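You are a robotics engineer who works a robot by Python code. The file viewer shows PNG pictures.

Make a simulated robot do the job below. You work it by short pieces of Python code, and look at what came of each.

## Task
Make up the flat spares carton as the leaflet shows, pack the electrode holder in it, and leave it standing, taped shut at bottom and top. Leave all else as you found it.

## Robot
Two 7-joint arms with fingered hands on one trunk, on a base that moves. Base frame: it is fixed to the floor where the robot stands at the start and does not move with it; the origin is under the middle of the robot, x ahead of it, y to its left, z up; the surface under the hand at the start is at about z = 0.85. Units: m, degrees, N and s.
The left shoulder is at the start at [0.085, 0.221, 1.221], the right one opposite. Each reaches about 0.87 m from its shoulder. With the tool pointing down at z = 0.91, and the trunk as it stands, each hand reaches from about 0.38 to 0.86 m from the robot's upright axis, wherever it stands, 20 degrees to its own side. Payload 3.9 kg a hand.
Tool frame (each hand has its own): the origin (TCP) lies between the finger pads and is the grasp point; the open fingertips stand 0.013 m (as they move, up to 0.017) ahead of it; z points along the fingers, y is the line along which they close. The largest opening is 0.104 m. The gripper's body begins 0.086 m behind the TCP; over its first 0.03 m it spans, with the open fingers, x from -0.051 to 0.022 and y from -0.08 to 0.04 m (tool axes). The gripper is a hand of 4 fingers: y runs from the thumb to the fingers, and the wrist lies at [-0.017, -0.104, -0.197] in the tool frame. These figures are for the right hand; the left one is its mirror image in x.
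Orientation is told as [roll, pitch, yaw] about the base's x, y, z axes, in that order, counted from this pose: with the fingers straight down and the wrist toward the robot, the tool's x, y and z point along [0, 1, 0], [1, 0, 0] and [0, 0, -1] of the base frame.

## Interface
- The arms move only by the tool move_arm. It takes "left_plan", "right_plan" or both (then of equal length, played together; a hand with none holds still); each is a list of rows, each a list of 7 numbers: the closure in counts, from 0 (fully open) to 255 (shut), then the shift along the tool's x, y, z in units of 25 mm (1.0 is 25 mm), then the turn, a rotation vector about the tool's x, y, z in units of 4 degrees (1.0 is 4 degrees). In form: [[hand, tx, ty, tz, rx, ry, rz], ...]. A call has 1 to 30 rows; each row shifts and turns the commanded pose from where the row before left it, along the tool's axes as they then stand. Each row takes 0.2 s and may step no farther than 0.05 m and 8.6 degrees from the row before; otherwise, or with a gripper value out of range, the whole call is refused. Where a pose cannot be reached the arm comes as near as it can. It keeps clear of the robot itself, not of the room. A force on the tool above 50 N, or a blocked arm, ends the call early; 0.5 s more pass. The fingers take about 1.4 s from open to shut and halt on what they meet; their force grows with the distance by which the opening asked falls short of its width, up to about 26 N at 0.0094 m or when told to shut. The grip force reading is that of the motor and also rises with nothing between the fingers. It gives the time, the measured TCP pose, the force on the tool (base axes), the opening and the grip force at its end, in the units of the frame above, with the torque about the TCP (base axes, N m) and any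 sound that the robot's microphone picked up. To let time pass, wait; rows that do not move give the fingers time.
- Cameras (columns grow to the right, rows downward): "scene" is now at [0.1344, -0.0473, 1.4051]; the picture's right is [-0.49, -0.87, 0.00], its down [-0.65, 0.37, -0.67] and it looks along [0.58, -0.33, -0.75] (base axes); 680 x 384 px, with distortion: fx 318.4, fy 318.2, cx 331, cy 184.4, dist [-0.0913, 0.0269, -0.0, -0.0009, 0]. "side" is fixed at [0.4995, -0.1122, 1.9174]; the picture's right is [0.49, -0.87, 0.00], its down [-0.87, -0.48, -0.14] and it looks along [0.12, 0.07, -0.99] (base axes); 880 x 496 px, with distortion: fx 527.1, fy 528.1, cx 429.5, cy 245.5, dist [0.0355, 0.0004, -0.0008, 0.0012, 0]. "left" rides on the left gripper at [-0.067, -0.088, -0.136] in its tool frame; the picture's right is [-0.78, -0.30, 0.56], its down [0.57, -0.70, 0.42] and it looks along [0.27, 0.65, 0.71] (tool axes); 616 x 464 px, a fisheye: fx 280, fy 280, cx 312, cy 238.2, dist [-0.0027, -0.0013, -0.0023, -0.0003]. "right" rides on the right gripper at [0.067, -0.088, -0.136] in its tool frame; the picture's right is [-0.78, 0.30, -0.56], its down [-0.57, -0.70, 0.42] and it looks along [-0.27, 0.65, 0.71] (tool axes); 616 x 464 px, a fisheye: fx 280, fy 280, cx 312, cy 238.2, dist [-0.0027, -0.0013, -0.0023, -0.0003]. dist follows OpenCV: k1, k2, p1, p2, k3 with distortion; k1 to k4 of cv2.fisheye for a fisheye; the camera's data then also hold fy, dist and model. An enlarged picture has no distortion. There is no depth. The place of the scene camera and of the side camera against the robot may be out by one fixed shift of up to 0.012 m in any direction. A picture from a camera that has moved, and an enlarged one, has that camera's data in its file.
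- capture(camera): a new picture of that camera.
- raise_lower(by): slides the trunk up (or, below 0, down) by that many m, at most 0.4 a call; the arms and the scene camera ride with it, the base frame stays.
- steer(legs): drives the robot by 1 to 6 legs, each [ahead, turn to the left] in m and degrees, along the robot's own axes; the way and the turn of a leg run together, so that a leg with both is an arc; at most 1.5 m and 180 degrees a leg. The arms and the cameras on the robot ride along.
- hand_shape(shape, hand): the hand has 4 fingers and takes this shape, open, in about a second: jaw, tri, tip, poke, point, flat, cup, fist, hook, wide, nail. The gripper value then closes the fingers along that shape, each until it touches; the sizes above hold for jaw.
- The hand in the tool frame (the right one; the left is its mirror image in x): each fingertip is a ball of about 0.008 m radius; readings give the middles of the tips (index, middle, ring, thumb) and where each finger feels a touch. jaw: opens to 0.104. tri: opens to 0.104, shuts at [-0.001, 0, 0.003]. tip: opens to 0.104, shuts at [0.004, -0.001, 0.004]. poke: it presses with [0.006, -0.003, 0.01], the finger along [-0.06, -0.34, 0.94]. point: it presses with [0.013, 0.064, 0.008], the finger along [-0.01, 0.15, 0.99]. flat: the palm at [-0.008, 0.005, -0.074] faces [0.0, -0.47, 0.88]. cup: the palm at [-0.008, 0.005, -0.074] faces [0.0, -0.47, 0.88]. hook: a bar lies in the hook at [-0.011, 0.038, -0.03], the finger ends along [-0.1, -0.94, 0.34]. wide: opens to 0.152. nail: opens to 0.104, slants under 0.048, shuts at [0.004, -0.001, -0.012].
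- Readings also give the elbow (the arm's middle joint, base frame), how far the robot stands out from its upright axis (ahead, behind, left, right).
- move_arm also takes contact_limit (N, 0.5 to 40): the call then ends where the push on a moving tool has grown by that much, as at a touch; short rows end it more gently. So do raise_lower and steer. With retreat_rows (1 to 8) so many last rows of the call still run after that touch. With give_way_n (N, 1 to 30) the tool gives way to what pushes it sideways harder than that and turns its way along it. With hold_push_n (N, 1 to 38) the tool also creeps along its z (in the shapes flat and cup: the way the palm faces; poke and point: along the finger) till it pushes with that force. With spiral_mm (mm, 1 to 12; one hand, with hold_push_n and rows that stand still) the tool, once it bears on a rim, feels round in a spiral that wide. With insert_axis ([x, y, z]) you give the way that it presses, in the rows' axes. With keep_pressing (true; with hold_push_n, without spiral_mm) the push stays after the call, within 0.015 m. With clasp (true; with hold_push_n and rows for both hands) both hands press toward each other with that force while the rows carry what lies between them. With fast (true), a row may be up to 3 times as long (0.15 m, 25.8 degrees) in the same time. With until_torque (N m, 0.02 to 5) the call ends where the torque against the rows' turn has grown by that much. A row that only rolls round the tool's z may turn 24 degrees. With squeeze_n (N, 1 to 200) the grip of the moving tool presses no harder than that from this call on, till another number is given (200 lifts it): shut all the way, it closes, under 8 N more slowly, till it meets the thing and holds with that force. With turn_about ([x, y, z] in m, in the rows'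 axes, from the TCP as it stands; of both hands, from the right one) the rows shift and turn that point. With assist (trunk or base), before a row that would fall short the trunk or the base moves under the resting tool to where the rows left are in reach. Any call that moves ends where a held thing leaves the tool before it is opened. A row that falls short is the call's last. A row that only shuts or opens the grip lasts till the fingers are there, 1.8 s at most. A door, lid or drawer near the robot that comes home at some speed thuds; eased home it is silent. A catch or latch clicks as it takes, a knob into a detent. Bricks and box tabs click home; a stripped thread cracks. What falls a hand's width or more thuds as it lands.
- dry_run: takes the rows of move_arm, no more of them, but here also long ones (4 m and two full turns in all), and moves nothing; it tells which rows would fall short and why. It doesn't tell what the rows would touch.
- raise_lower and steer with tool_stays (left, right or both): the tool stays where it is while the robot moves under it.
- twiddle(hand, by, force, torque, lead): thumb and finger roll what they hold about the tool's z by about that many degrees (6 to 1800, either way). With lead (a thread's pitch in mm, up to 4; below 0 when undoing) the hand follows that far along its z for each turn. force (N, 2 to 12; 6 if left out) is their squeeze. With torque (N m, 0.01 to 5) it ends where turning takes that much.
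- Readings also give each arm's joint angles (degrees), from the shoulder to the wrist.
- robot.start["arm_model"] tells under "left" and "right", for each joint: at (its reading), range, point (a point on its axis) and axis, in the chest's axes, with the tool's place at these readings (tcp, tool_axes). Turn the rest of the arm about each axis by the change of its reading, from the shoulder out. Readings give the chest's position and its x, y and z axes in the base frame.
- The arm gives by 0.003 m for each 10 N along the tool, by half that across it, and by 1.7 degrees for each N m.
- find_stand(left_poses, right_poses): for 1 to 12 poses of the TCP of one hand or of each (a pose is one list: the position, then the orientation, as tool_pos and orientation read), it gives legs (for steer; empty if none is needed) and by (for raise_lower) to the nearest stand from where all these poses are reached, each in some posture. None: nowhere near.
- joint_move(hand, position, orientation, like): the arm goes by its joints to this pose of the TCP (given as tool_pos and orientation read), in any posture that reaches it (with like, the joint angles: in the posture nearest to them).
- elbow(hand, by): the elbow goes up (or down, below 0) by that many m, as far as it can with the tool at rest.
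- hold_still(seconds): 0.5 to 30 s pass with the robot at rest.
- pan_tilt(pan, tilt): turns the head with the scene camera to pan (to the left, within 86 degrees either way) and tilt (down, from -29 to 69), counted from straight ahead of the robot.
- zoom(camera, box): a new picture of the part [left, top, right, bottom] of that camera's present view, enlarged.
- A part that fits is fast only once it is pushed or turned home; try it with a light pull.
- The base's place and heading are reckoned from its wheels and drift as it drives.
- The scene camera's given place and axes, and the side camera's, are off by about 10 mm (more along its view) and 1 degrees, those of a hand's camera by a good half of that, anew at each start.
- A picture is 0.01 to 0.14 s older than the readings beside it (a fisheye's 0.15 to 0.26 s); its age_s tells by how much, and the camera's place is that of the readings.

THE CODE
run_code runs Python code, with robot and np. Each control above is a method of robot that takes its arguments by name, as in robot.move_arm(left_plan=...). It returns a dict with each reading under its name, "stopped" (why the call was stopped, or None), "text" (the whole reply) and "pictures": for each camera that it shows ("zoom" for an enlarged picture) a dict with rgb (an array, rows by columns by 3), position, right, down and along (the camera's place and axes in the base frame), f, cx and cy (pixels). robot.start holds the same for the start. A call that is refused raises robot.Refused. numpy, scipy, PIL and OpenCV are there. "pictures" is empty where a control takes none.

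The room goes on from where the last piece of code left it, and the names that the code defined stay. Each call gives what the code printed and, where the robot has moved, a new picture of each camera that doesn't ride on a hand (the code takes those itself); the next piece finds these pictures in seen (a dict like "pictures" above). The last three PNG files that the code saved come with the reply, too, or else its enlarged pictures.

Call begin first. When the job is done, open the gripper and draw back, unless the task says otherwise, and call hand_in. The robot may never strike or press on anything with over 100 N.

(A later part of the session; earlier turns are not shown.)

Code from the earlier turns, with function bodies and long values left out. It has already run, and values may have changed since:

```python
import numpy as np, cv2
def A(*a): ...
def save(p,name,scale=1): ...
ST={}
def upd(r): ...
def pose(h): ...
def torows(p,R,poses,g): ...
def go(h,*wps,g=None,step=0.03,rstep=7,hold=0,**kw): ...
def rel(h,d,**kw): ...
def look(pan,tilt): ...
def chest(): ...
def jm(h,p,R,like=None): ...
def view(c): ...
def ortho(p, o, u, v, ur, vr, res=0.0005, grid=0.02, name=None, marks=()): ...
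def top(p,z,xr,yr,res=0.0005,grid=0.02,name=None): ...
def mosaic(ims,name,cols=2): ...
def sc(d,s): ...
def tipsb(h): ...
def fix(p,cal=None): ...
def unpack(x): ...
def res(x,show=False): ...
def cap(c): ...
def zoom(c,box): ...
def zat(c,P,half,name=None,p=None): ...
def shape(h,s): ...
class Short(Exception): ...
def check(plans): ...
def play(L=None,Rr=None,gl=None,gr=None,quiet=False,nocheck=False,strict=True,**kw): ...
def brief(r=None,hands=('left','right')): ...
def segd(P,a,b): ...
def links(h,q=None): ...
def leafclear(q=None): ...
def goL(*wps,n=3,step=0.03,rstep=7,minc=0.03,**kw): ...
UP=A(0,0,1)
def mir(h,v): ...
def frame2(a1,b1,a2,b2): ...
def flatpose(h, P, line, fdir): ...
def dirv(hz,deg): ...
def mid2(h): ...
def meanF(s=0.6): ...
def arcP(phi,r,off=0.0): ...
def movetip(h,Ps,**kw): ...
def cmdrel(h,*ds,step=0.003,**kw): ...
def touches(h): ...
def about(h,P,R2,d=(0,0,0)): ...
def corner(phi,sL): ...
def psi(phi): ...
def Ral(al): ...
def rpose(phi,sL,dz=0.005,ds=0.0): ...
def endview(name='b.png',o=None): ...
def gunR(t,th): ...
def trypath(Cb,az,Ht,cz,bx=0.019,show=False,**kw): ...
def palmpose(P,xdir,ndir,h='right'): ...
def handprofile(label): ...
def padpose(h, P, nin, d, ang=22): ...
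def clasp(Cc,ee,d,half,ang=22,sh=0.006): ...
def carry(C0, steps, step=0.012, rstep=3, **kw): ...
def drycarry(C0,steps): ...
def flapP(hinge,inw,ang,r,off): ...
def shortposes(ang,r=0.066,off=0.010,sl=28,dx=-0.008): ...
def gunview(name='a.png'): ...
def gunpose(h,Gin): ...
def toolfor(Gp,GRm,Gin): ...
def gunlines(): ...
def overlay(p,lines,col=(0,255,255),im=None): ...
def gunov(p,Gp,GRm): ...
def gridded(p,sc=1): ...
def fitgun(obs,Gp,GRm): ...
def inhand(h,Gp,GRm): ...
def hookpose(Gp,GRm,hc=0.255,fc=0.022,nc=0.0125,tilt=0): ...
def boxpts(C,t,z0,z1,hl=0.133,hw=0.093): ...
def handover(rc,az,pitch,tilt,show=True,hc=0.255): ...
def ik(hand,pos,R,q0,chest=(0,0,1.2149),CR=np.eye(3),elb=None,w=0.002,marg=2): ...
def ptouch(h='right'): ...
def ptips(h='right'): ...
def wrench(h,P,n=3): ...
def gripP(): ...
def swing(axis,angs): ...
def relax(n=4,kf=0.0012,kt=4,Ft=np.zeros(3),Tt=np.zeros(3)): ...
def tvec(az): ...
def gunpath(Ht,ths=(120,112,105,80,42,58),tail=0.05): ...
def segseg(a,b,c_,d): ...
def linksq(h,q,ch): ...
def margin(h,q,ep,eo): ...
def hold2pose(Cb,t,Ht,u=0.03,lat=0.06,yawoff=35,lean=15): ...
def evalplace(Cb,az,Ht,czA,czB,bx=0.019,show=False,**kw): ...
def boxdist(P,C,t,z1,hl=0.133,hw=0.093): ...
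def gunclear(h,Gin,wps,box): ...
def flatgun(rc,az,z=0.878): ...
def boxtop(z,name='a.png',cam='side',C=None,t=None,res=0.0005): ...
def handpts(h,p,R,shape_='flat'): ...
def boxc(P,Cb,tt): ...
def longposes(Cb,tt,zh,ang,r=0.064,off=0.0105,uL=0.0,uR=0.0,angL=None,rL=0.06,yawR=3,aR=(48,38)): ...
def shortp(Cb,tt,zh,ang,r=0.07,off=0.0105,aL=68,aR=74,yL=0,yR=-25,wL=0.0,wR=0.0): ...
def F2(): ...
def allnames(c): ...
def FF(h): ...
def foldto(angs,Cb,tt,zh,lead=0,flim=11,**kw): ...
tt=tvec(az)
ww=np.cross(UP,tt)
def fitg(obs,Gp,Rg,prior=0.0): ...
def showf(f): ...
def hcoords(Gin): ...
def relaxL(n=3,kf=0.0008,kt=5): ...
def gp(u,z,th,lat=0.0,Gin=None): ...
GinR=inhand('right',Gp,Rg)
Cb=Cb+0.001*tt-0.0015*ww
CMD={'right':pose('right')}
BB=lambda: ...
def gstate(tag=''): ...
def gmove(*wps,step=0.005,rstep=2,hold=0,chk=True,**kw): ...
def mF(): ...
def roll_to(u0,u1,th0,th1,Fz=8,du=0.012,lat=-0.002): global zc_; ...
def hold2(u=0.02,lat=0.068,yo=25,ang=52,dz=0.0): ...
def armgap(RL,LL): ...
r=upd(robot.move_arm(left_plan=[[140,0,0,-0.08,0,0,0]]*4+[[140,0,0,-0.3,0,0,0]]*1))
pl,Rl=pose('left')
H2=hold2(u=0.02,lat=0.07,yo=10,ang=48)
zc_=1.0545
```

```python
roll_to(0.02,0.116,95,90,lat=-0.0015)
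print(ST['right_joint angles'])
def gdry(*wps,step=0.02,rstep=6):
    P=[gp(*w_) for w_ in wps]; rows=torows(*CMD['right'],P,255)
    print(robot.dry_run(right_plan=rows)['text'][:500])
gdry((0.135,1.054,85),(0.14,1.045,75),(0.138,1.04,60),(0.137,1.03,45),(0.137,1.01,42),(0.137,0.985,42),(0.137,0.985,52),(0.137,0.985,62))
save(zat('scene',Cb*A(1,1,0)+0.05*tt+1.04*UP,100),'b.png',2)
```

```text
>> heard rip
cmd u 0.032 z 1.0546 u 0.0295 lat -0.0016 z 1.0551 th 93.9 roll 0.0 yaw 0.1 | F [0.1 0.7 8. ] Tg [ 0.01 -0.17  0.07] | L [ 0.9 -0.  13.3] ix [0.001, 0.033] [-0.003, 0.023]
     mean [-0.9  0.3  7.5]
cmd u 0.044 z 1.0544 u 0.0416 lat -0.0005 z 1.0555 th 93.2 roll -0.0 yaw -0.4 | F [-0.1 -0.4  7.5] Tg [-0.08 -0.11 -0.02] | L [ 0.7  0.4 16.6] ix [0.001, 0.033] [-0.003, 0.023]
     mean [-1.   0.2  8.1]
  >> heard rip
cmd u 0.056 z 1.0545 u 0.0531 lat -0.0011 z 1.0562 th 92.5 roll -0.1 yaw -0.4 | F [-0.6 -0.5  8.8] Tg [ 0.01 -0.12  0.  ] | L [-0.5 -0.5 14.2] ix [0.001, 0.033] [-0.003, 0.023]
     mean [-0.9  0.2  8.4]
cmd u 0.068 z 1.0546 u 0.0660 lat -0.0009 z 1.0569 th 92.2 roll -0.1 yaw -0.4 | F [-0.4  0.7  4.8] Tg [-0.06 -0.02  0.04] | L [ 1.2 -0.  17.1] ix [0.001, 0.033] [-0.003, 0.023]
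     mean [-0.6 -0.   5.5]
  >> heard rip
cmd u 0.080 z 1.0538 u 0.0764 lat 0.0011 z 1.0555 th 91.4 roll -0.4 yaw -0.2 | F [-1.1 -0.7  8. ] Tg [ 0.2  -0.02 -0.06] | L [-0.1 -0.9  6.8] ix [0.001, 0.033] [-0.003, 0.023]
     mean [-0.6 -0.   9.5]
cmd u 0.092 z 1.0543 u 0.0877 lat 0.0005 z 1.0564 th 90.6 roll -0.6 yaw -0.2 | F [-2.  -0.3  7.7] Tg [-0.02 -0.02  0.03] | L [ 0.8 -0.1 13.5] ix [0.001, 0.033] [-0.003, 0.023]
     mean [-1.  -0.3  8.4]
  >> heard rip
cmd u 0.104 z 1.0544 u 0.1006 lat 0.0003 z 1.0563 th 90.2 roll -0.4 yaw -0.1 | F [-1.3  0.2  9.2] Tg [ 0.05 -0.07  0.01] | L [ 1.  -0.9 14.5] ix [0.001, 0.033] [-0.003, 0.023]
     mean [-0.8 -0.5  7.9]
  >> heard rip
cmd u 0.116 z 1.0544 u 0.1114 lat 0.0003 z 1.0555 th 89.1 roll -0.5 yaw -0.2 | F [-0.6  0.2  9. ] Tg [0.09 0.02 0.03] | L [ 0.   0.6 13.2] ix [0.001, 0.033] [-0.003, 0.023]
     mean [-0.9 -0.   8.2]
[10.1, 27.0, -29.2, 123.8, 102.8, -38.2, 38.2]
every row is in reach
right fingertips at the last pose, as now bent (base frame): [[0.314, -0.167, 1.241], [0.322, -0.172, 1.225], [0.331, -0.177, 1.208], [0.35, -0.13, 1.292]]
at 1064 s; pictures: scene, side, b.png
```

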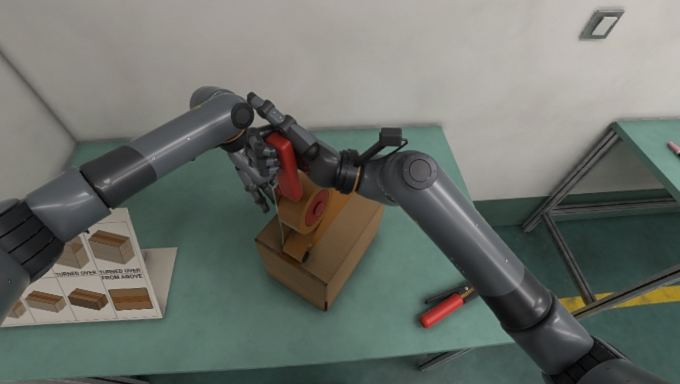

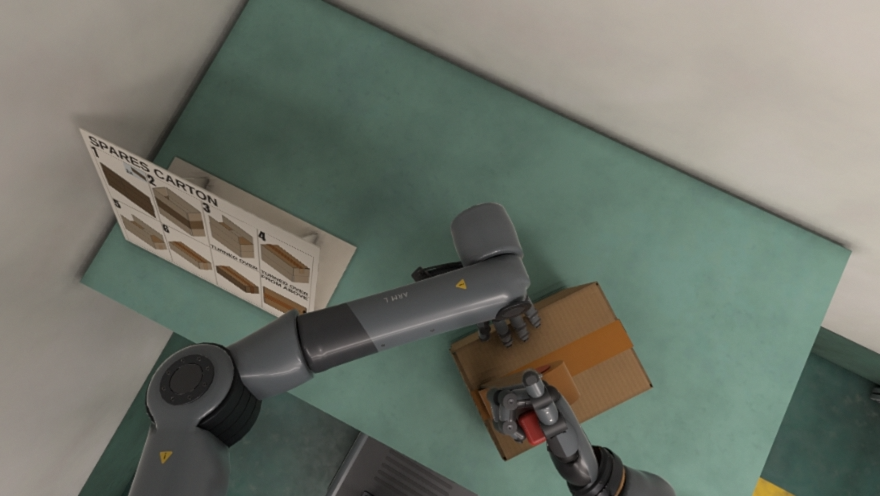

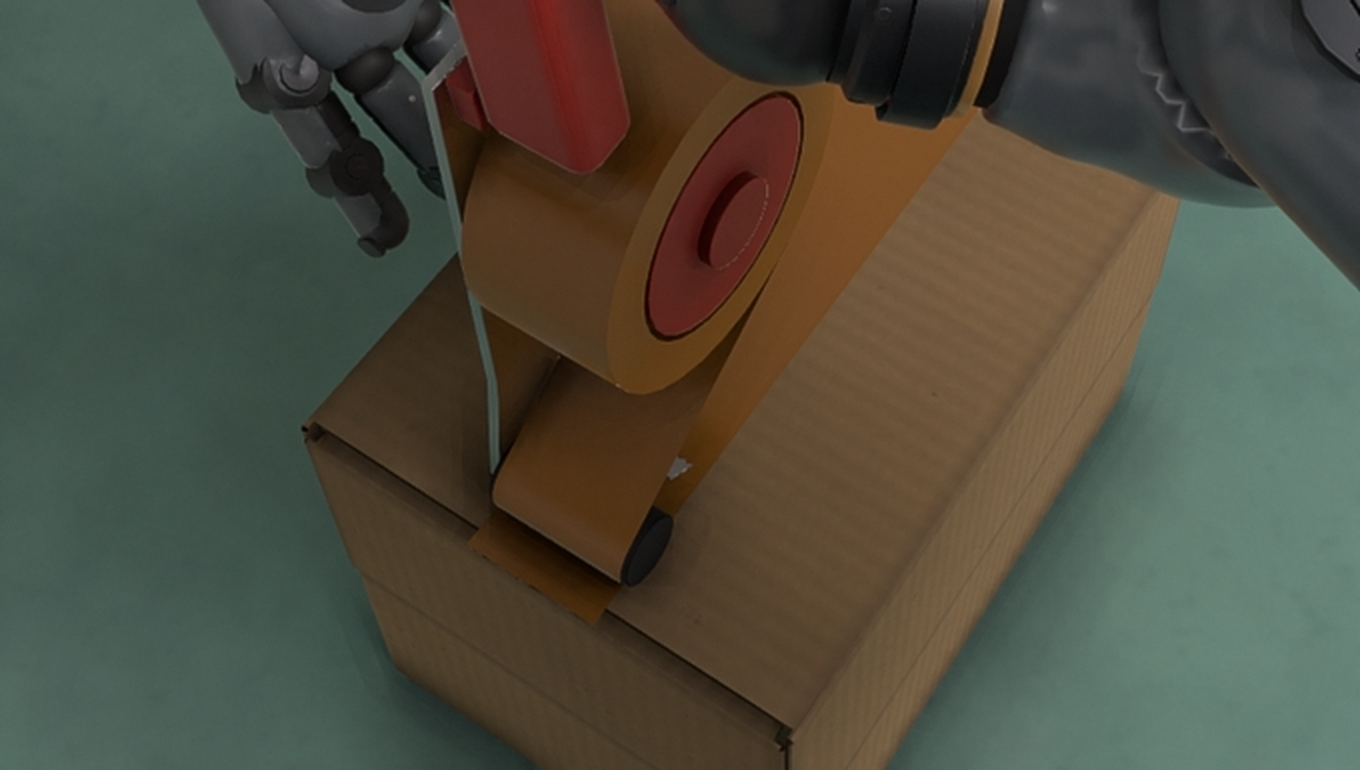

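```python
OFF=A(0.004,0.003)
def gcmdF(u,z,th,F,lat=-0.002):
    a=np.radians(th+6.7); h_=A(np.cos(a),np.sin(a)); v_=A(-np.sin(a),np.cos(a)); F=np.array(F,float)
    d=0.00045*(F@h_)*h_+0.005*(F@v_)*v_
    c_=A(u,z)+OFF-d
    return (round(float(c_[0]),4),round(float(c_[1]),4),th,lat)
steps=[(0.121,1.055,85,(-0.6,6)),(0.128,1.055,81,(0.3,5)),(0.134,1.053,78,(1.2,4.5)),(0.139,1.0514,74,(2.2,3.8)),(0.1432,1.047,66,(3.3,2.2)),(0.1448,1.041,57,(3.8,0.5))]
for s_ in steps:
    w_=gcmdF(*s_)
    gmove(w_,step=0.003,rstep=1.2,hold=2); gstate('cmd %s'%(w_,)); print('     mean',mF().round(1),'want',s_[3],np.round(ST['right_joint angles']))
Gp,Rg=gunpose('right',GinR)
save(zat('scene',Gp,60),'b.png',2)
```

```text
cmd (0.1272, 1.0554, 85, -0.002) u 0.1251 lat -0.0022 z 1.0555 th 84.8 roll -0.2 yaw -0.3 | F [ 0.6 -0.5  2.9] Tg [ 0.02 -0.05 -0.03] | L [ 1.1 -0.2 14.4] ix [0.001, 0.033] [-0.003, 0.023]
     mean [-0.4  0.4  3.8] want (-0.6, 6) [ 10.  28. -35. 128.  94. -34.  40.]
cmd (0.1314, 1.0558, 81, -0.002) u 0.1314 lat -0.0039 z 1.0549 th 81.1 roll -0.1 yaw -0.1 | F [1.  1.  3.4] Tg [-0.05 -0.4  -0.  ] | L [-0.3  1.  14.9] ix [-0.0, 0.031] [-0.003, 0.023]
     mean [ 0.4 -0.2  1. ] want (0.3, 5) [ 10.  29. -39. 130.  88. -31.  42.]
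cmd (0.1339, 1.0543, 78, -0.002) u 0.1353 lat -0.0048 z 1.0527 th 78.3 roll -0.2 yaw -0.5 | F [ 0.6 -0.5  0.5] Tg [-0.1  -0.38 -0.07] | L [ 0.   0.6 14.6] ix [-0.0, 0.031] [-0.003, 0.023]
     mean [0.6 0.4 0.3] want (1.2, 4.5) [ 10.  29. -43. 132.  81. -30.  45.]
cmd (0.135, 1.0538, 74, -0.002) u 0.1342 lat -0.0030 z 1.0534 th 74.0 roll -0.1 yaw -0.3 | F [-0.1 -0.6 -0.1] Tg [-0.11 -0.37 -0.1 ] | L [ 0.2 -0.7 14.1] ix [-0.0, 0.031] [-0.003, 0.023]
     mean [ 0.2 -0.   0.2] want (2.2, 3.8) [ 10.  29. -46. 133.  72. -30.  47.]
cmd (0.1349, 1.0524, 66, -0.002) u 0.1349 lat -0.0031 z 1.0523 th 66.2 roll -0.1 yaw -0.3 | F [1.1 0.7 1.9] Tg [-0.11 -0.51  0.  ] | L [ 1.1  0.  14.4] ix [-0.0, 0.031] [-0.003, 0.023]
     mean [ 0.9 -0.   1.4] want (3.3, 2.2) [  7.  26. -52. 135.  56. -32.  48.]
cmd (0.1341, 1.0502, 57, -0.002) u 0.1340 lat -0.0030 z 1.0513 th 56.9 roll -0.3 yaw -0.4 | F [ 3.6 -0.4  5.9] Tg [-0.09 -0.63 -0.04] | L [ 0.1  0.6 14.2] ix [0.001, 0.031] [-0.003, 0.023]
     mean [ 3.4 -0.3  4.9] want (3.8, 0.5) [  4.  22. -59. 134.  41. -35.  47.]
at 1084 s; pictures: scene, side, b.png
```

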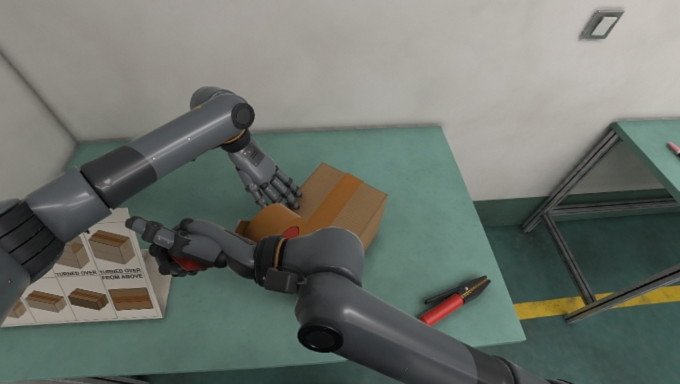

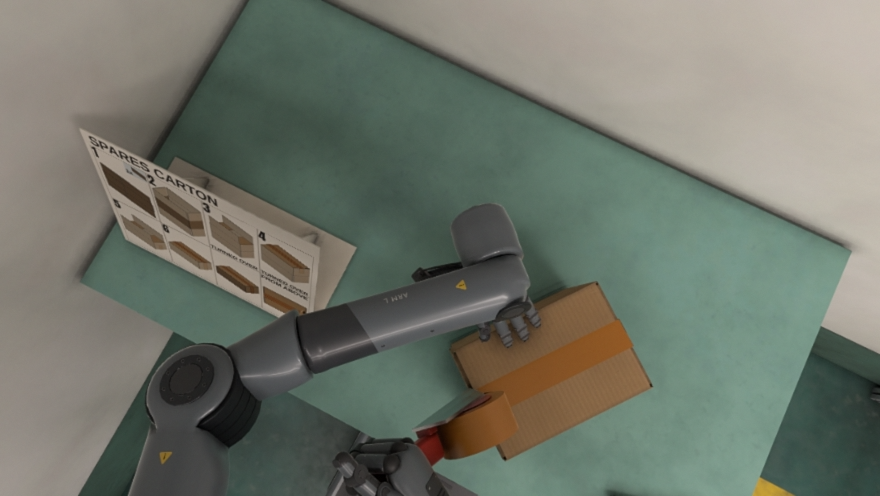

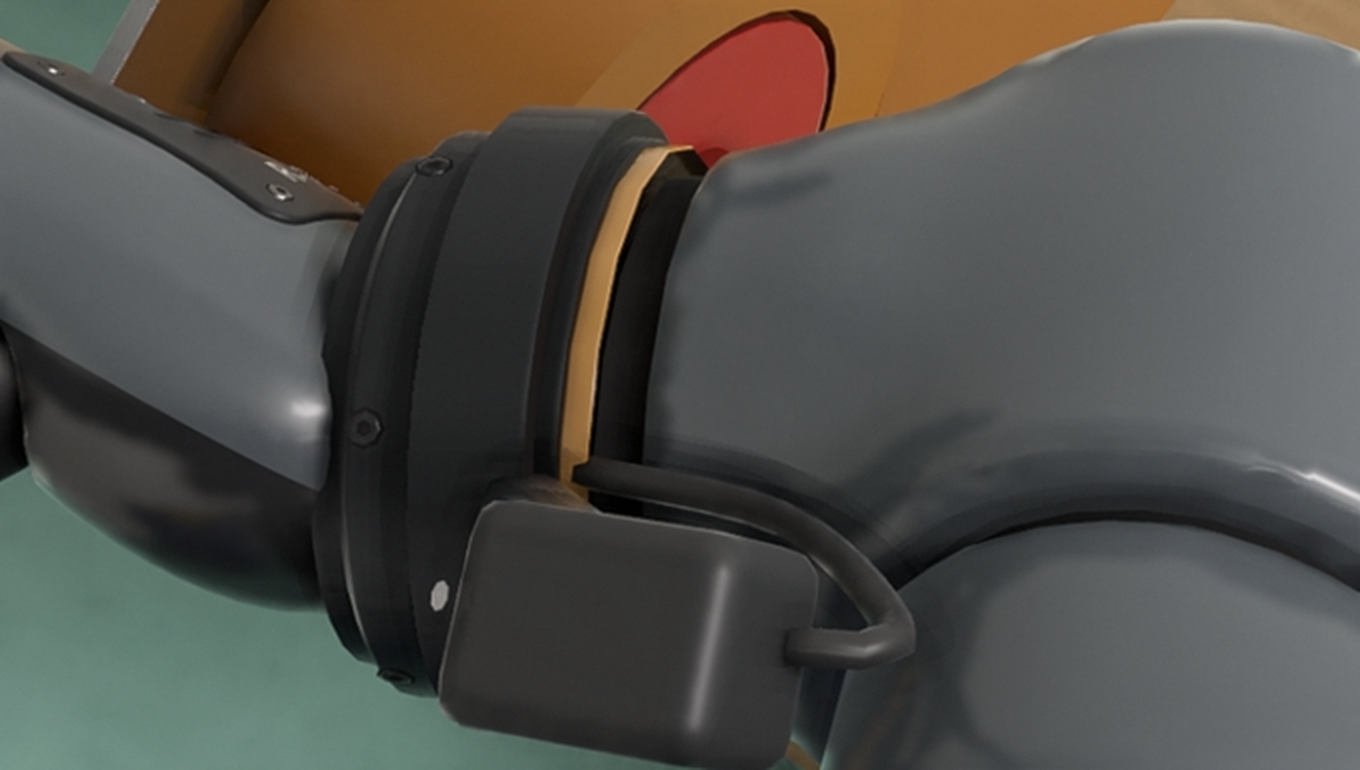

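```python
for w_ in ((0.137,1.048,51,-0.002),(0.139,1.044,46,-0.002),(0.140,1.038,42,-0.002)):
    gmove(w_,step=0.003,rstep=1.2,hold=2); gstate('cmd %s'%(w_,)); print('     mean',mF().round(1),np.round(ST['right_joint angles']))
Gp,Rg=gunpose('right',GinR)
pl_=cap('left'); save(gunov(pl_,Gp,Rg),'a.png')
save(zat('left',Gp,70),'b.png'); save(zat('side',Gp,70),'c.png')
```

```text
cmd (0.137, 1.048, 51, -0.002) u 0.1348 lat -0.0026 z 1.0527 th 50.3 roll -0.3 yaw -0.3 | F [ 3.6 -0.7  7. ] Tg [ 0.03 -0.38 -0.13] | L [ 0.6 -1.3 14.3] ix [0.001, 0.031] [-0.003, 0.023]
     mean [ 3.9 -0.1  6.9] [  1.  20. -64. 132.  31. -36.  45.]
cmd (0.139, 1.044, 46, -0.002) u 0.1376 lat -0.0018 z 1.0501 th 44.7 roll -0.1 yaw -0.4 | F [ 7.5 -0.9  8.4] Tg [ 0.05 -0.32 -0.17] | L [-0.7 -0.7 13. ] ix [0.001, 0.031] [-0.003, 0.023]
     mean [6.8 0.1 8.8] [ -1.  18. -68. 130.  23. -36.  43.]
cmd (0.14, 1.038, 42, -0.002) u 0.1377 lat -0.0028 z 1.0492 th 40.1 roll -0.3 yaw -0.5 | F [13.   0.3 14.9] Tg [ 0.16 -0.14 -0.24] | L [-2.3  0.3 12.6] ix [-0.0, 0.032] [-0.003, 0.023]
     mean [11.6  0.1 14.5] [ -3.  16. -71. 128.  17. -36.  41.]
at 1093 s; pictures: scene, side, a.png, b.png, c.png
```

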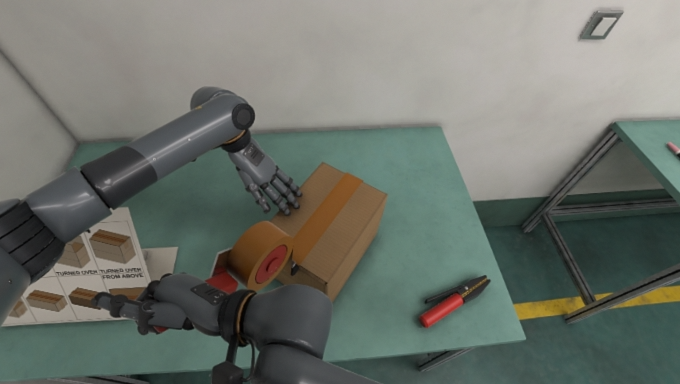

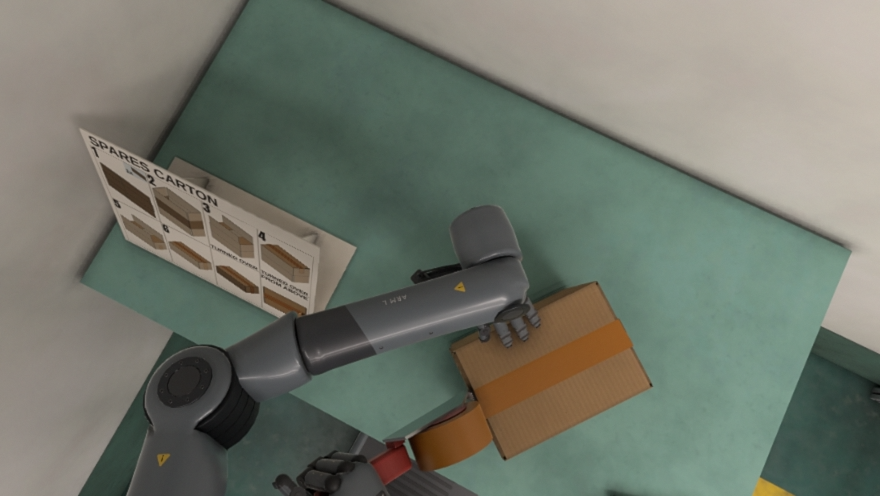

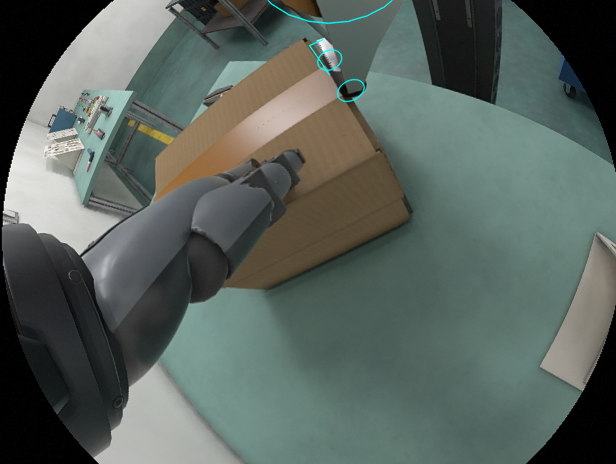

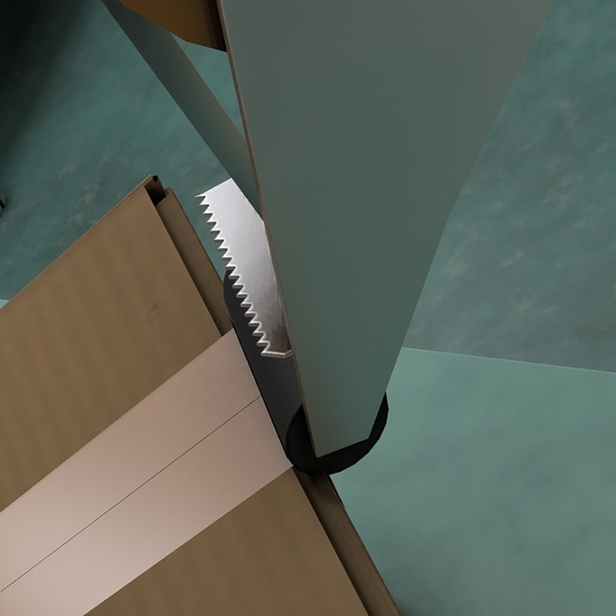

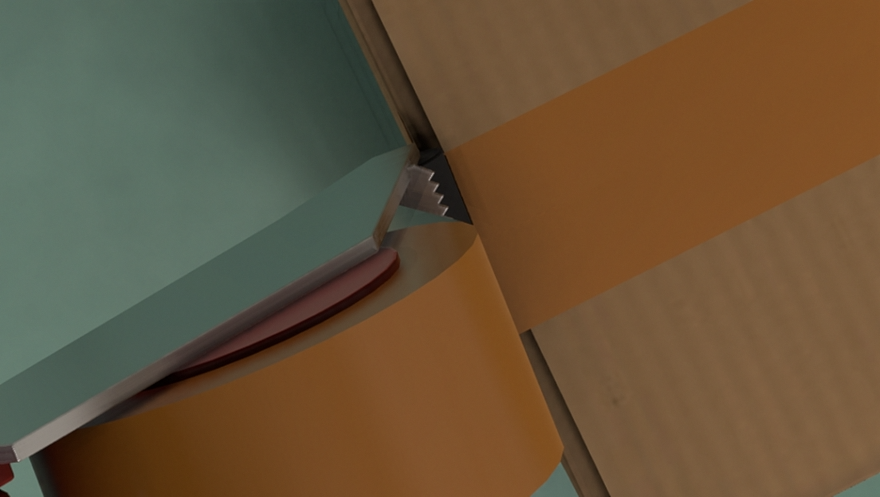

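```python
for w_ in ((0.142,1.043,42,-0.002),(0.145,1.042,42,-0.002),(0.146,1.039,42,-0.002),(0.145,1.035,41,-0.002)):
    gmove(w_,step=0.003,rstep=1.2,hold=2); gstate('cmd %s'%(w_,)); print('     mean',mF().round(1),np.round(ST['right_joint angles']))
    if np.linalg.norm(mF())>16: break
Gp,Rg=gunpose('right',GinR)
save(zat('left',Gp,70),'b.png'); save(zat('scene',Gp,50),'c.png')
```

```text
cmd (0.142, 1.043, 42, -0.002) u 0.1381 lat -0.0029 z 1.0506 th 40.5 roll -0.3 yaw -0.3 | F [5.1 0.5 8.2] Tg [ 0.09 -0.07 -0.1 ] | L [ 0.7 -1.1 14. ] ix [-0.0, 0.032] [-0.003, 0.023]
     mean [ 5.9 -0.4  8.6] [ -3.  16. -70. 128.  18. -36.  41.]
cmd (0.145, 1.042, 42, -0.002) u 0.1456 lat -0.0035 z 1.0394 th 42.5 roll -0.1 yaw -0.2 | F [-0.3 -0.1 -0.3] Tg [-0.14 -0.51 -0.05] | L [ 2.   0.6 14.3] ix [0.001, 0.031] [-0.003, 0.023]
     mean [0.2 0.1 0.4] [ -3.  17. -70. 128.  19. -35.  41.]
cmd (0.146, 1.039, 42, -0.002) u 0.1439 lat -0.0040 z 1.0379 th 42.2 roll -0.1 yaw -0.2 | F [0.4 0.1 0.1] Tg [-0.08 -0.54  0.02] | L [ 0.8  0.2 13.8] ix [0.001, 0.031] [-0.003, 0.023]
     mean [ 0.2  0.2 -0. ] [ -3.  17. -71. 127.  19. -34.  41.]
cmd (0.145, 1.035, 41, -0.002) u 0.1437 lat -0.0055 z 1.0335 th 41.3 roll 0.0 yaw -0.2 | F [-0.5 -0.1 -0.1] Tg [-0.13 -0.53 -0.04] | L [ 0.8 -0.2 14. ] ix [0.001, 0.031] [-0.003, 0.023]
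     mean [ 0.2 -0.  -0.4] [ -4.  17. -71. 126.  18. -34.  40.]
at 1098 s; pictures: scene, side, b.png, c.png
```

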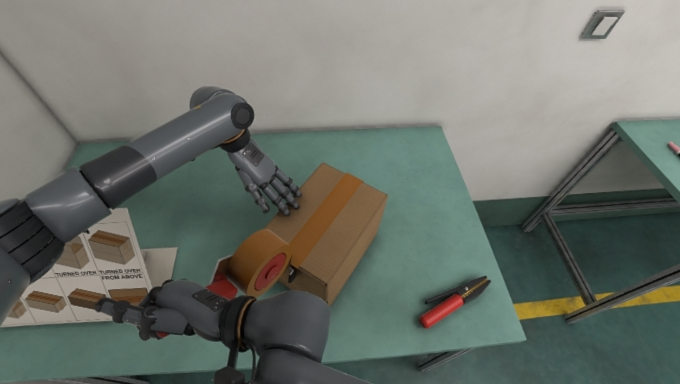

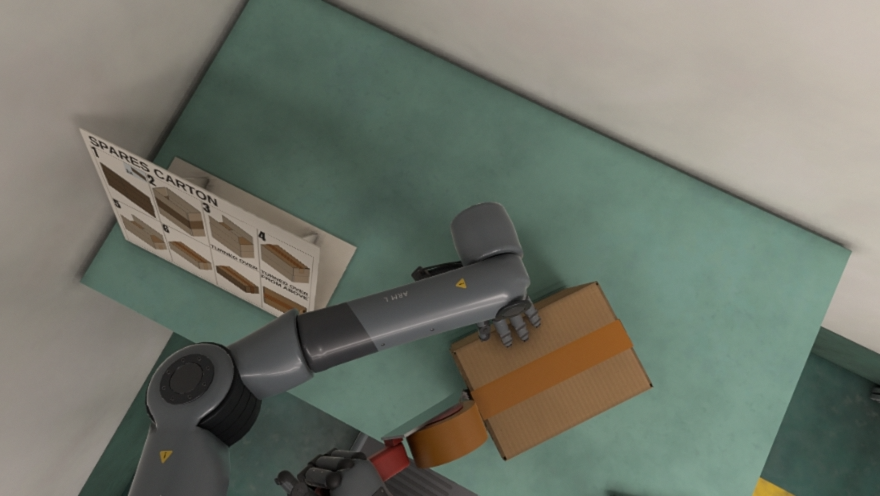

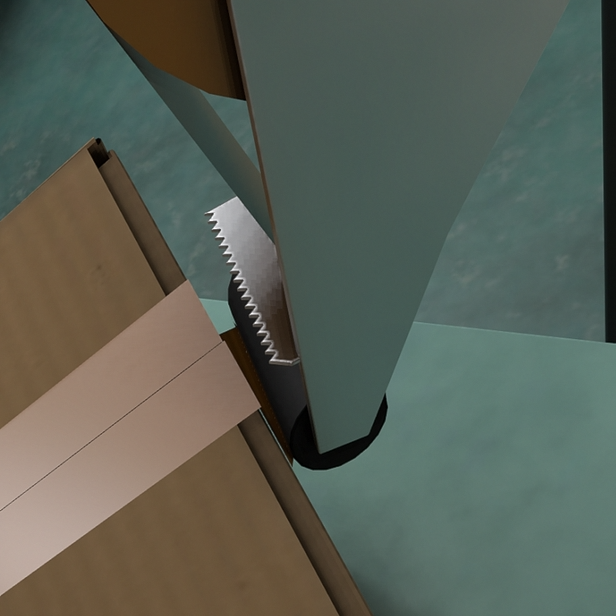

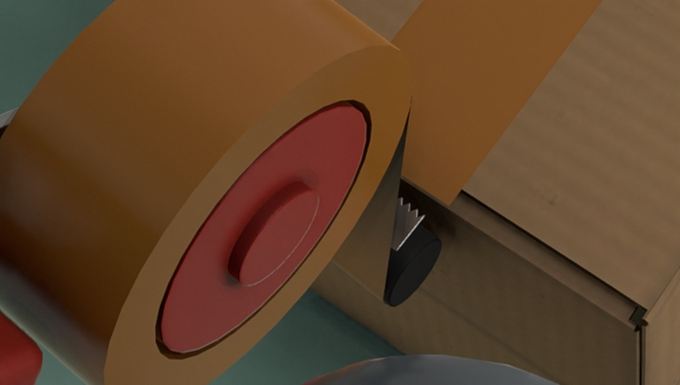

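```python
for w_ in ((0.141,1.036,41,-0.001),(0.138,1.038,41,-0.001),(0.135,1.040,41,-0.001),(0.132,1.042,41,-0.001),(0.129,1.043,41,-0.001)):
    gmove(w_,step=0.003,rstep=1.2,hold=2); gstate('cmd %s'%(w_,)); print('     mean',mF().round(1),np.round(ST['right_joint angles']))
    if mF()[0]>3.8: break
Gp,Rg=gunpose('right',GinR)
save(zat('left',Gp,70),'b.png'); save(zat('scene',Gp,50),'c.png')
```

```text
cmd (0.141, 1.036, 41, -0.001) u 0.1400 lat -0.0032 z 1.0347 th 41.4 roll -0.0 yaw -0.2 | F [-0.2 -0.1 -1.7] Tg [-0.11 -0.59  0.01] | L [ 0.4  0.9 12.9] ix [0.001, 0.031] [-0.003, 0.023]
     mean [0.7 0.  0.1] [ -3.  17. -71. 127.  19. -34.  40.]
cmd (0.138, 1.038, 41, -0.001) u 0.1373 lat -0.0022 z 1.0372 th 41.4 roll 0.1 yaw -0.4 | F [1.6 0.4 0.1] Tg [-0.14 -0.81  0.01] | L [ 1.1  1.1 13.7] ix [0.001, 0.031] [-0.002, 0.023]
     mean [1.6 0.  0.1] [ -3.  18. -70. 127.  20. -34.  40.]
cmd (0.135, 1.04, 41, -0.001) u 0.1368 lat -0.0012 z 1.0372 th 41.7 roll -0.1 yaw -0.3 | F [ 3.  -0.3  0.3] Tg [-0.13 -0.97  0.01] | L [ 0.9  0.3 14.4] ix [0.001, 0.031] [-0.002, 0.023]
     mean [ 2.4 -0.1  0.2] [ -3.  18. -70. 128.  20. -34.  40.]
cmd (0.132, 1.042, 41, -0.001) u 0.1333 lat -0.0022 z 1.0390 th 41.8 roll -0.1 yaw -0.3 | F [ 2.4  0.2 -0.5] Tg [-0.14 -0.98 -0.01] | L [ 1.4 -0.6 14.9] ix [0.001, 0.031] [-0.002, 0.023]
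     mean [ 2.5 -0.4  0.4] [ -2.  18. -70. 128.  21. -34.  40.]
cmd (0.129, 1.043, 41, -0.001) u 0.1321 lat -0.0039 z 1.0391 th 42.0 roll 0.1 yaw -0.3 | F [ 2.8  1.  -0.2] Tg [-0.12 -1.13  0.02] | L [ 1.   0.2 14.3] ix [0.001, 0.031] [-0.002, 0.025]
     mean [3.  0.1 0.4] [ -2.  18. -69. 128.  21. -34.  40.]
at 1104 s; pictures: scene, side, b.png, c.png
```

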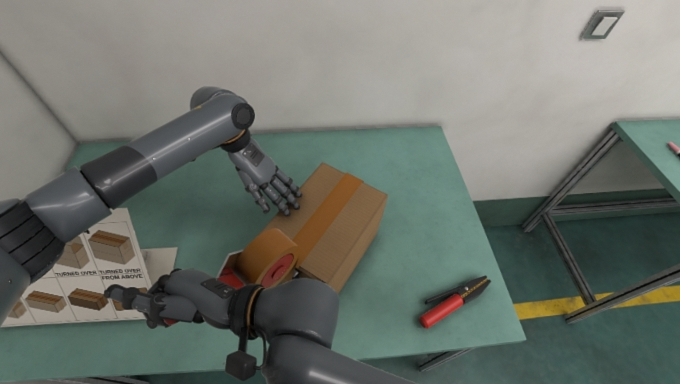

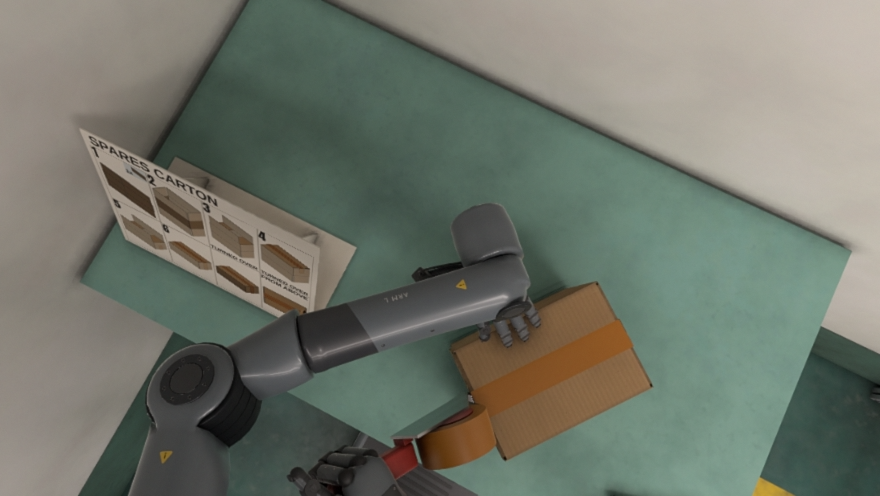

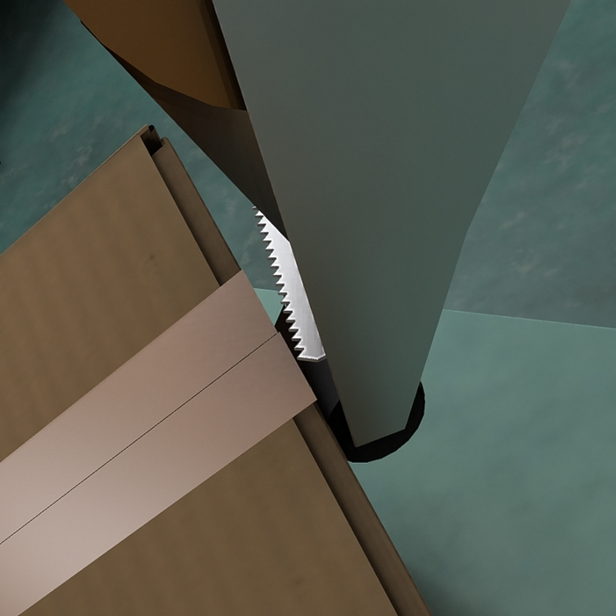

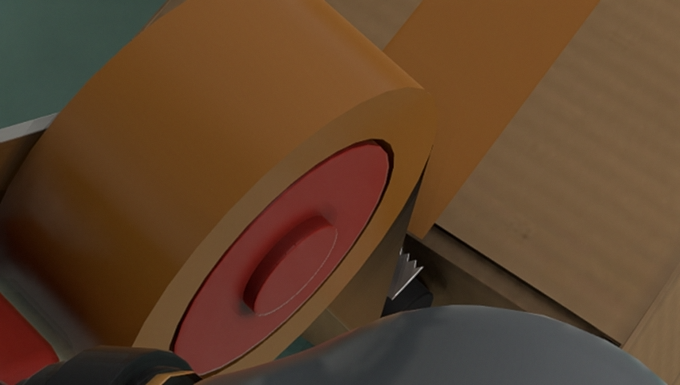

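```python
for w_ in ((0.131,1.036,37,-0.001),(0.131,1.026,36,-0.001),(0.131,1.016,36,-0.001)):
    gmove(w_,step=0.003,rstep=1.2,hold=2); gstate('cmd %s'%(w_,)); print('     mean',mF().round(1),np.round(ST['right_joint angles']))
Gp,Rg=gunpose('right',GinR)
save(zat('left',Gp,70),'b.png'); save(zat('scene',Gp+0.02*UP,50),'c.png')
```

```text
cmd (0.131, 1.036, 37, -0.001) u 0.1320 lat -0.0044 z 1.0324 th 37.5 roll 0.1 yaw -0.3 | F [ 1.3 -0.4 -1.2] Tg [-0.19 -0.9  -0.08] | L [ 0.  -0.4 14.1] ix [0.001, 0.031] [-0.002, 0.025]
     mean [ 1.9 -0.2 -0.1] [ -4.  17. -72. 125.  16. -33.  38.]
cmd (0.131, 1.026, 36, -0.001) u 0.1311 lat -0.0028 z 1.0233 th 36.5 roll 0.0 yaw -0.3 | F [ 2.2  0.4 -0.3] Tg [-0.13 -0.96 -0.1 ] | L [ 0.5  0.5 13.7] ix [0.001, 0.031] [-0.002, 0.025]
     mean [2. 0. 0.] [ -4.  17. -72. 123.  15. -31.  37.]
cmd (0.131, 1.016, 36, -0.001) u 0.1316 lat -0.0034 z 1.0143 th 36.5 roll 0.0 yaw -0.3 | F [ 3.2  0.8 -0.5] Tg [-0.07 -0.99 -0.05] | L [ 0.7 -0.6 13.1] ix [0.001, 0.031] [-0.002, 0.025]
     mean [2.  0.  0.1] [ -4.  18. -72. 122.  16. -30.  37.]
at 1111 s; pictures: scene, side, b.png, c.png
```

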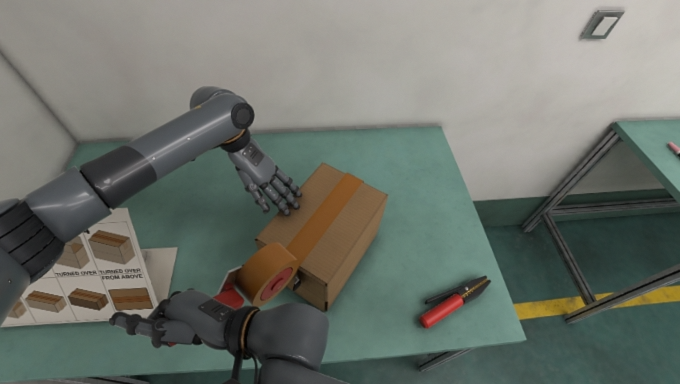

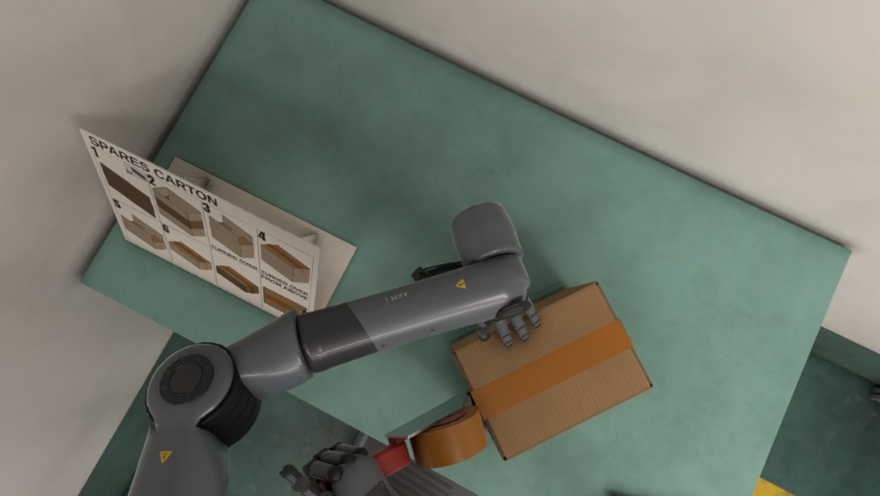

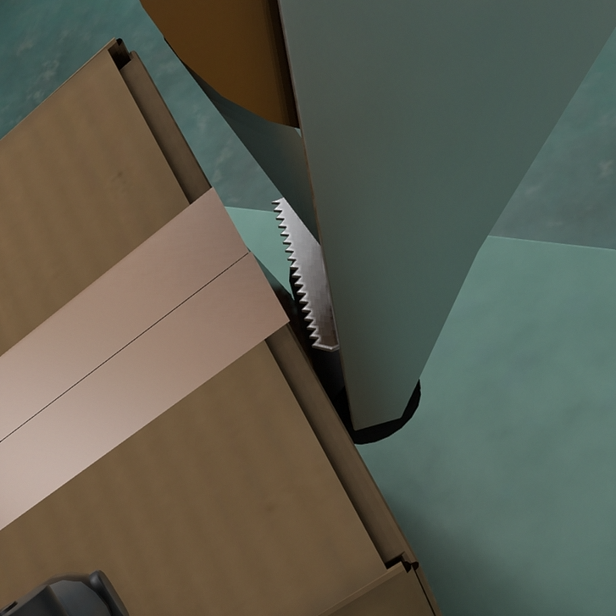

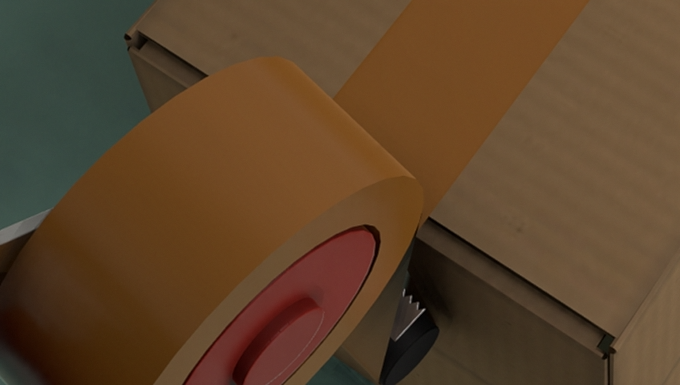

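```python
for th in (24,18,12):
    print(th); gdry((0.135,1.02,30),(0.138,1.035,th),(0.13,1.04,th),(0.13,1.01,th),(0.13,0.985,th),(0.135,0.985,30),(0.135,0.985,42),(0.135,0.985,55))
    p,R=gp(0.13,1.04,th); q,ep,eo,pts=ik('right',p,R,np.array(ST['right_joint angles']),*chest()); print(p.round(3),q.round(),pts[3].round(3),pts[5].round(3))
save(zat('left',Gp+0.015*UP,40),'b.png')
```

```text
24
every row is in reach
right fingertips at the last pose, as now bent (base frame): [[0.293, -0.149, 1.224], [0.301, -0.154, 1.209], [0.31, -0.16, 1.193], [0.322, -0.108, 1.275]]
[ 0.212 -0.063  1.13 ] [  7.  20. -85. 114. -17. -28.  66.] [ 0.128 -0.605  1.197] [ 0.198 -0.267  1.221]
18
every row is in reach
right fingertips at the last pose, as now bent (base frame): [[0.293, -0.149, 1.224], [0.301, -0.154, 1.209], [0.31, -0.16, 1.193], [0.322, -0.108, 1.275]]
[ 0.205 -0.059  1.101] [  3.  18. -85. 110. -22. -27.  61.] [ 0.106 -0.593  1.192] [ 0.183 -0.256  1.202]
12
every row is in reach
right fingertips at the last pose, as now bent (base frame): [[0.293, -0.149, 1.224], [0.301, -0.154, 1.209], [0.31, -0.16, 1.193], [0.322, -0.108, 1.275]]
[ 0.201 -0.056  1.07 ] [  0.  16. -85. 104. -29. -26.  60.] [ 0.092 -0.583  1.189] [ 0.17  -0.247  1.182]
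at 1111 s; pictures: scene, side, b.png
```

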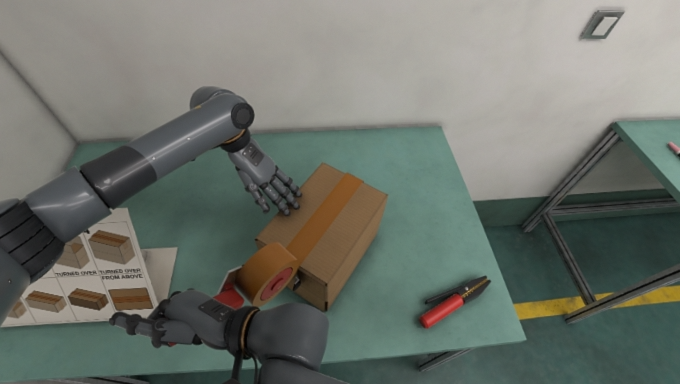

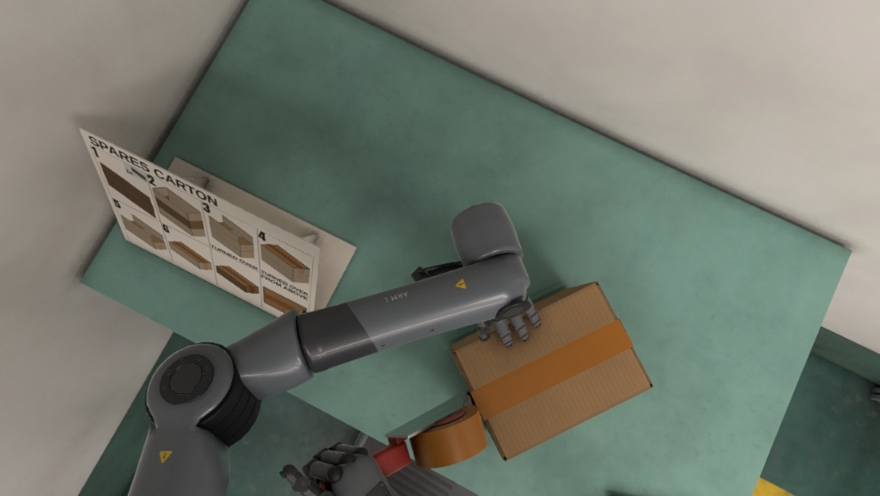

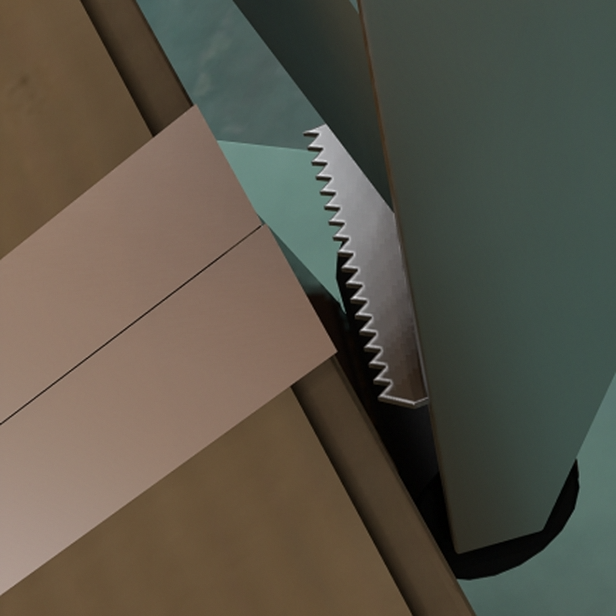

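```python
gmove((0.139,1.018,33,-0.001),(0.143,1.030,24,-0.001),(0.144,1.036,16,-0.001),step=0.005,rstep=1.5,hold=2); gstate(); print(mF().round(1),np.round(ST['right_joint angles']))
u_=0.144; z_=1.036
for k in range(10):
    u_-=0.0015; 
    if mF()[0]>0.8: z_+=0.0012
    gmove((u_,z_,16,-0.001),step=0.003,hold=2); gstate('cmd %.4f %.4f'%(u_,z_)); print('     mean',mF().round(1))
    if mF()[0]>4.3: break
Gp,Rg=gunpose('right',GinR)
save(zat('left',Gp,50),'b.png'); save(zat('scene',Gp+0.01*UP,50),'c.png')
```

```text
u 0.1427 lat -0.0035 z 1.0339 th 16.2 roll -0.0 yaw -0.3 | F [ 0.1  0.3 -0.2] Tg [-0.14 -0.63  0.01] | L [ 0.7 -0.1 13.6] ix [0.001, 0.031] [-0.002, 0.024]
[-0.2  0.3 -0.1] [-16.   9. -78. 108. -10. -28.  29.]
cmd 0.1425 1.0360 u 0.1414 lat -0.0036 z 1.0344 th 16.2 roll -0.0 yaw -0.3 | F [0.2 0.5 0.6] Tg [-0.15 -0.65  0.05] | L [ 0.4 -0.1 14.7] ix [0.001, 0.031] [-0.002, 0.024]
     mean [-0.1  0.2 -0.2]
cmd 0.1410 1.0360 u 0.1394 lat -0.0032 z 1.0336 th 16.2 roll -0.0 yaw -0.3 | F [-1.   0.2 -0.5] Tg [-0.16 -0.6  -0.01] | L [ 1.1  0.5 14.3] ix [0.001, 0.031] [-0.002, 0.024]
     mean [ 0.3 -0.4 -0. ]
cmd 0.1395 1.0360 u 0.1384 lat -0.0037 z 1.0345 th 16.3 roll -0.0 yaw -0.3 | F [ 1.1 -1.1 -1.2] Tg [-0.18 -0.69 -0.03] | L [ 0.7 -0.8 13.5] ix [0.001, 0.031] [-0.002, 0.024]
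     mean [0.7 0.1 0.2]
cmd 0.1380 1.0360 u 0.1378 lat -0.0023 z 1.0349 th 16.3 roll -0.0 yaw -0.5 | F [ 2.4 -0.1  0.5] Tg [-0.2  -0.8  -0.05] | L [ 0.   0.1 13.9] ix [0.001, 0.031] [-0.002, 0.024]
     mean [ 2.3 -0.3  0.3]
cmd 0.1365 1.0372 u 0.1372 lat -0.0021 z 1.0345 th 16.6 roll -0.1 yaw -0.4 | F [ 4.3 -0.3  0.4] Tg [-0.15 -0.95 -0.05] | L [ 0.1  1.1 15.1] ix [0.001, 0.031] [-0.002, 0.025]
     mean [3.5 0.  0.4]
  >> heard rip
cmd 0.1350 1.0384 u 0.1376 lat -0.0024 z 1.0353 th 16.7 roll 0.0 yaw -0.5 | F [ 3.2  0.3 -0.7] Tg [-0.13 -0.96 -0.09] | L [-0.3 -0.4 14.8] ix [0.001, 0.031] [-0.002, 0.025]
     mean [ 3.8 -0.   0.2]
cmd 0.1335 1.0396 u 0.1357 lat -0.0041 z 1.0354 th 16.8 roll -0.1 yaw -0.4 | F [5.  0.1 0.8] Tg [-0.13 -1.08 -0.11] | L [ 0.1  0.3 13.8] ix [0.001, 0.031] [-0.002, 0.025]
     mean [5.  0.  0.7]
at 1124 s; pictures: scene, side, b.png, c.png
```

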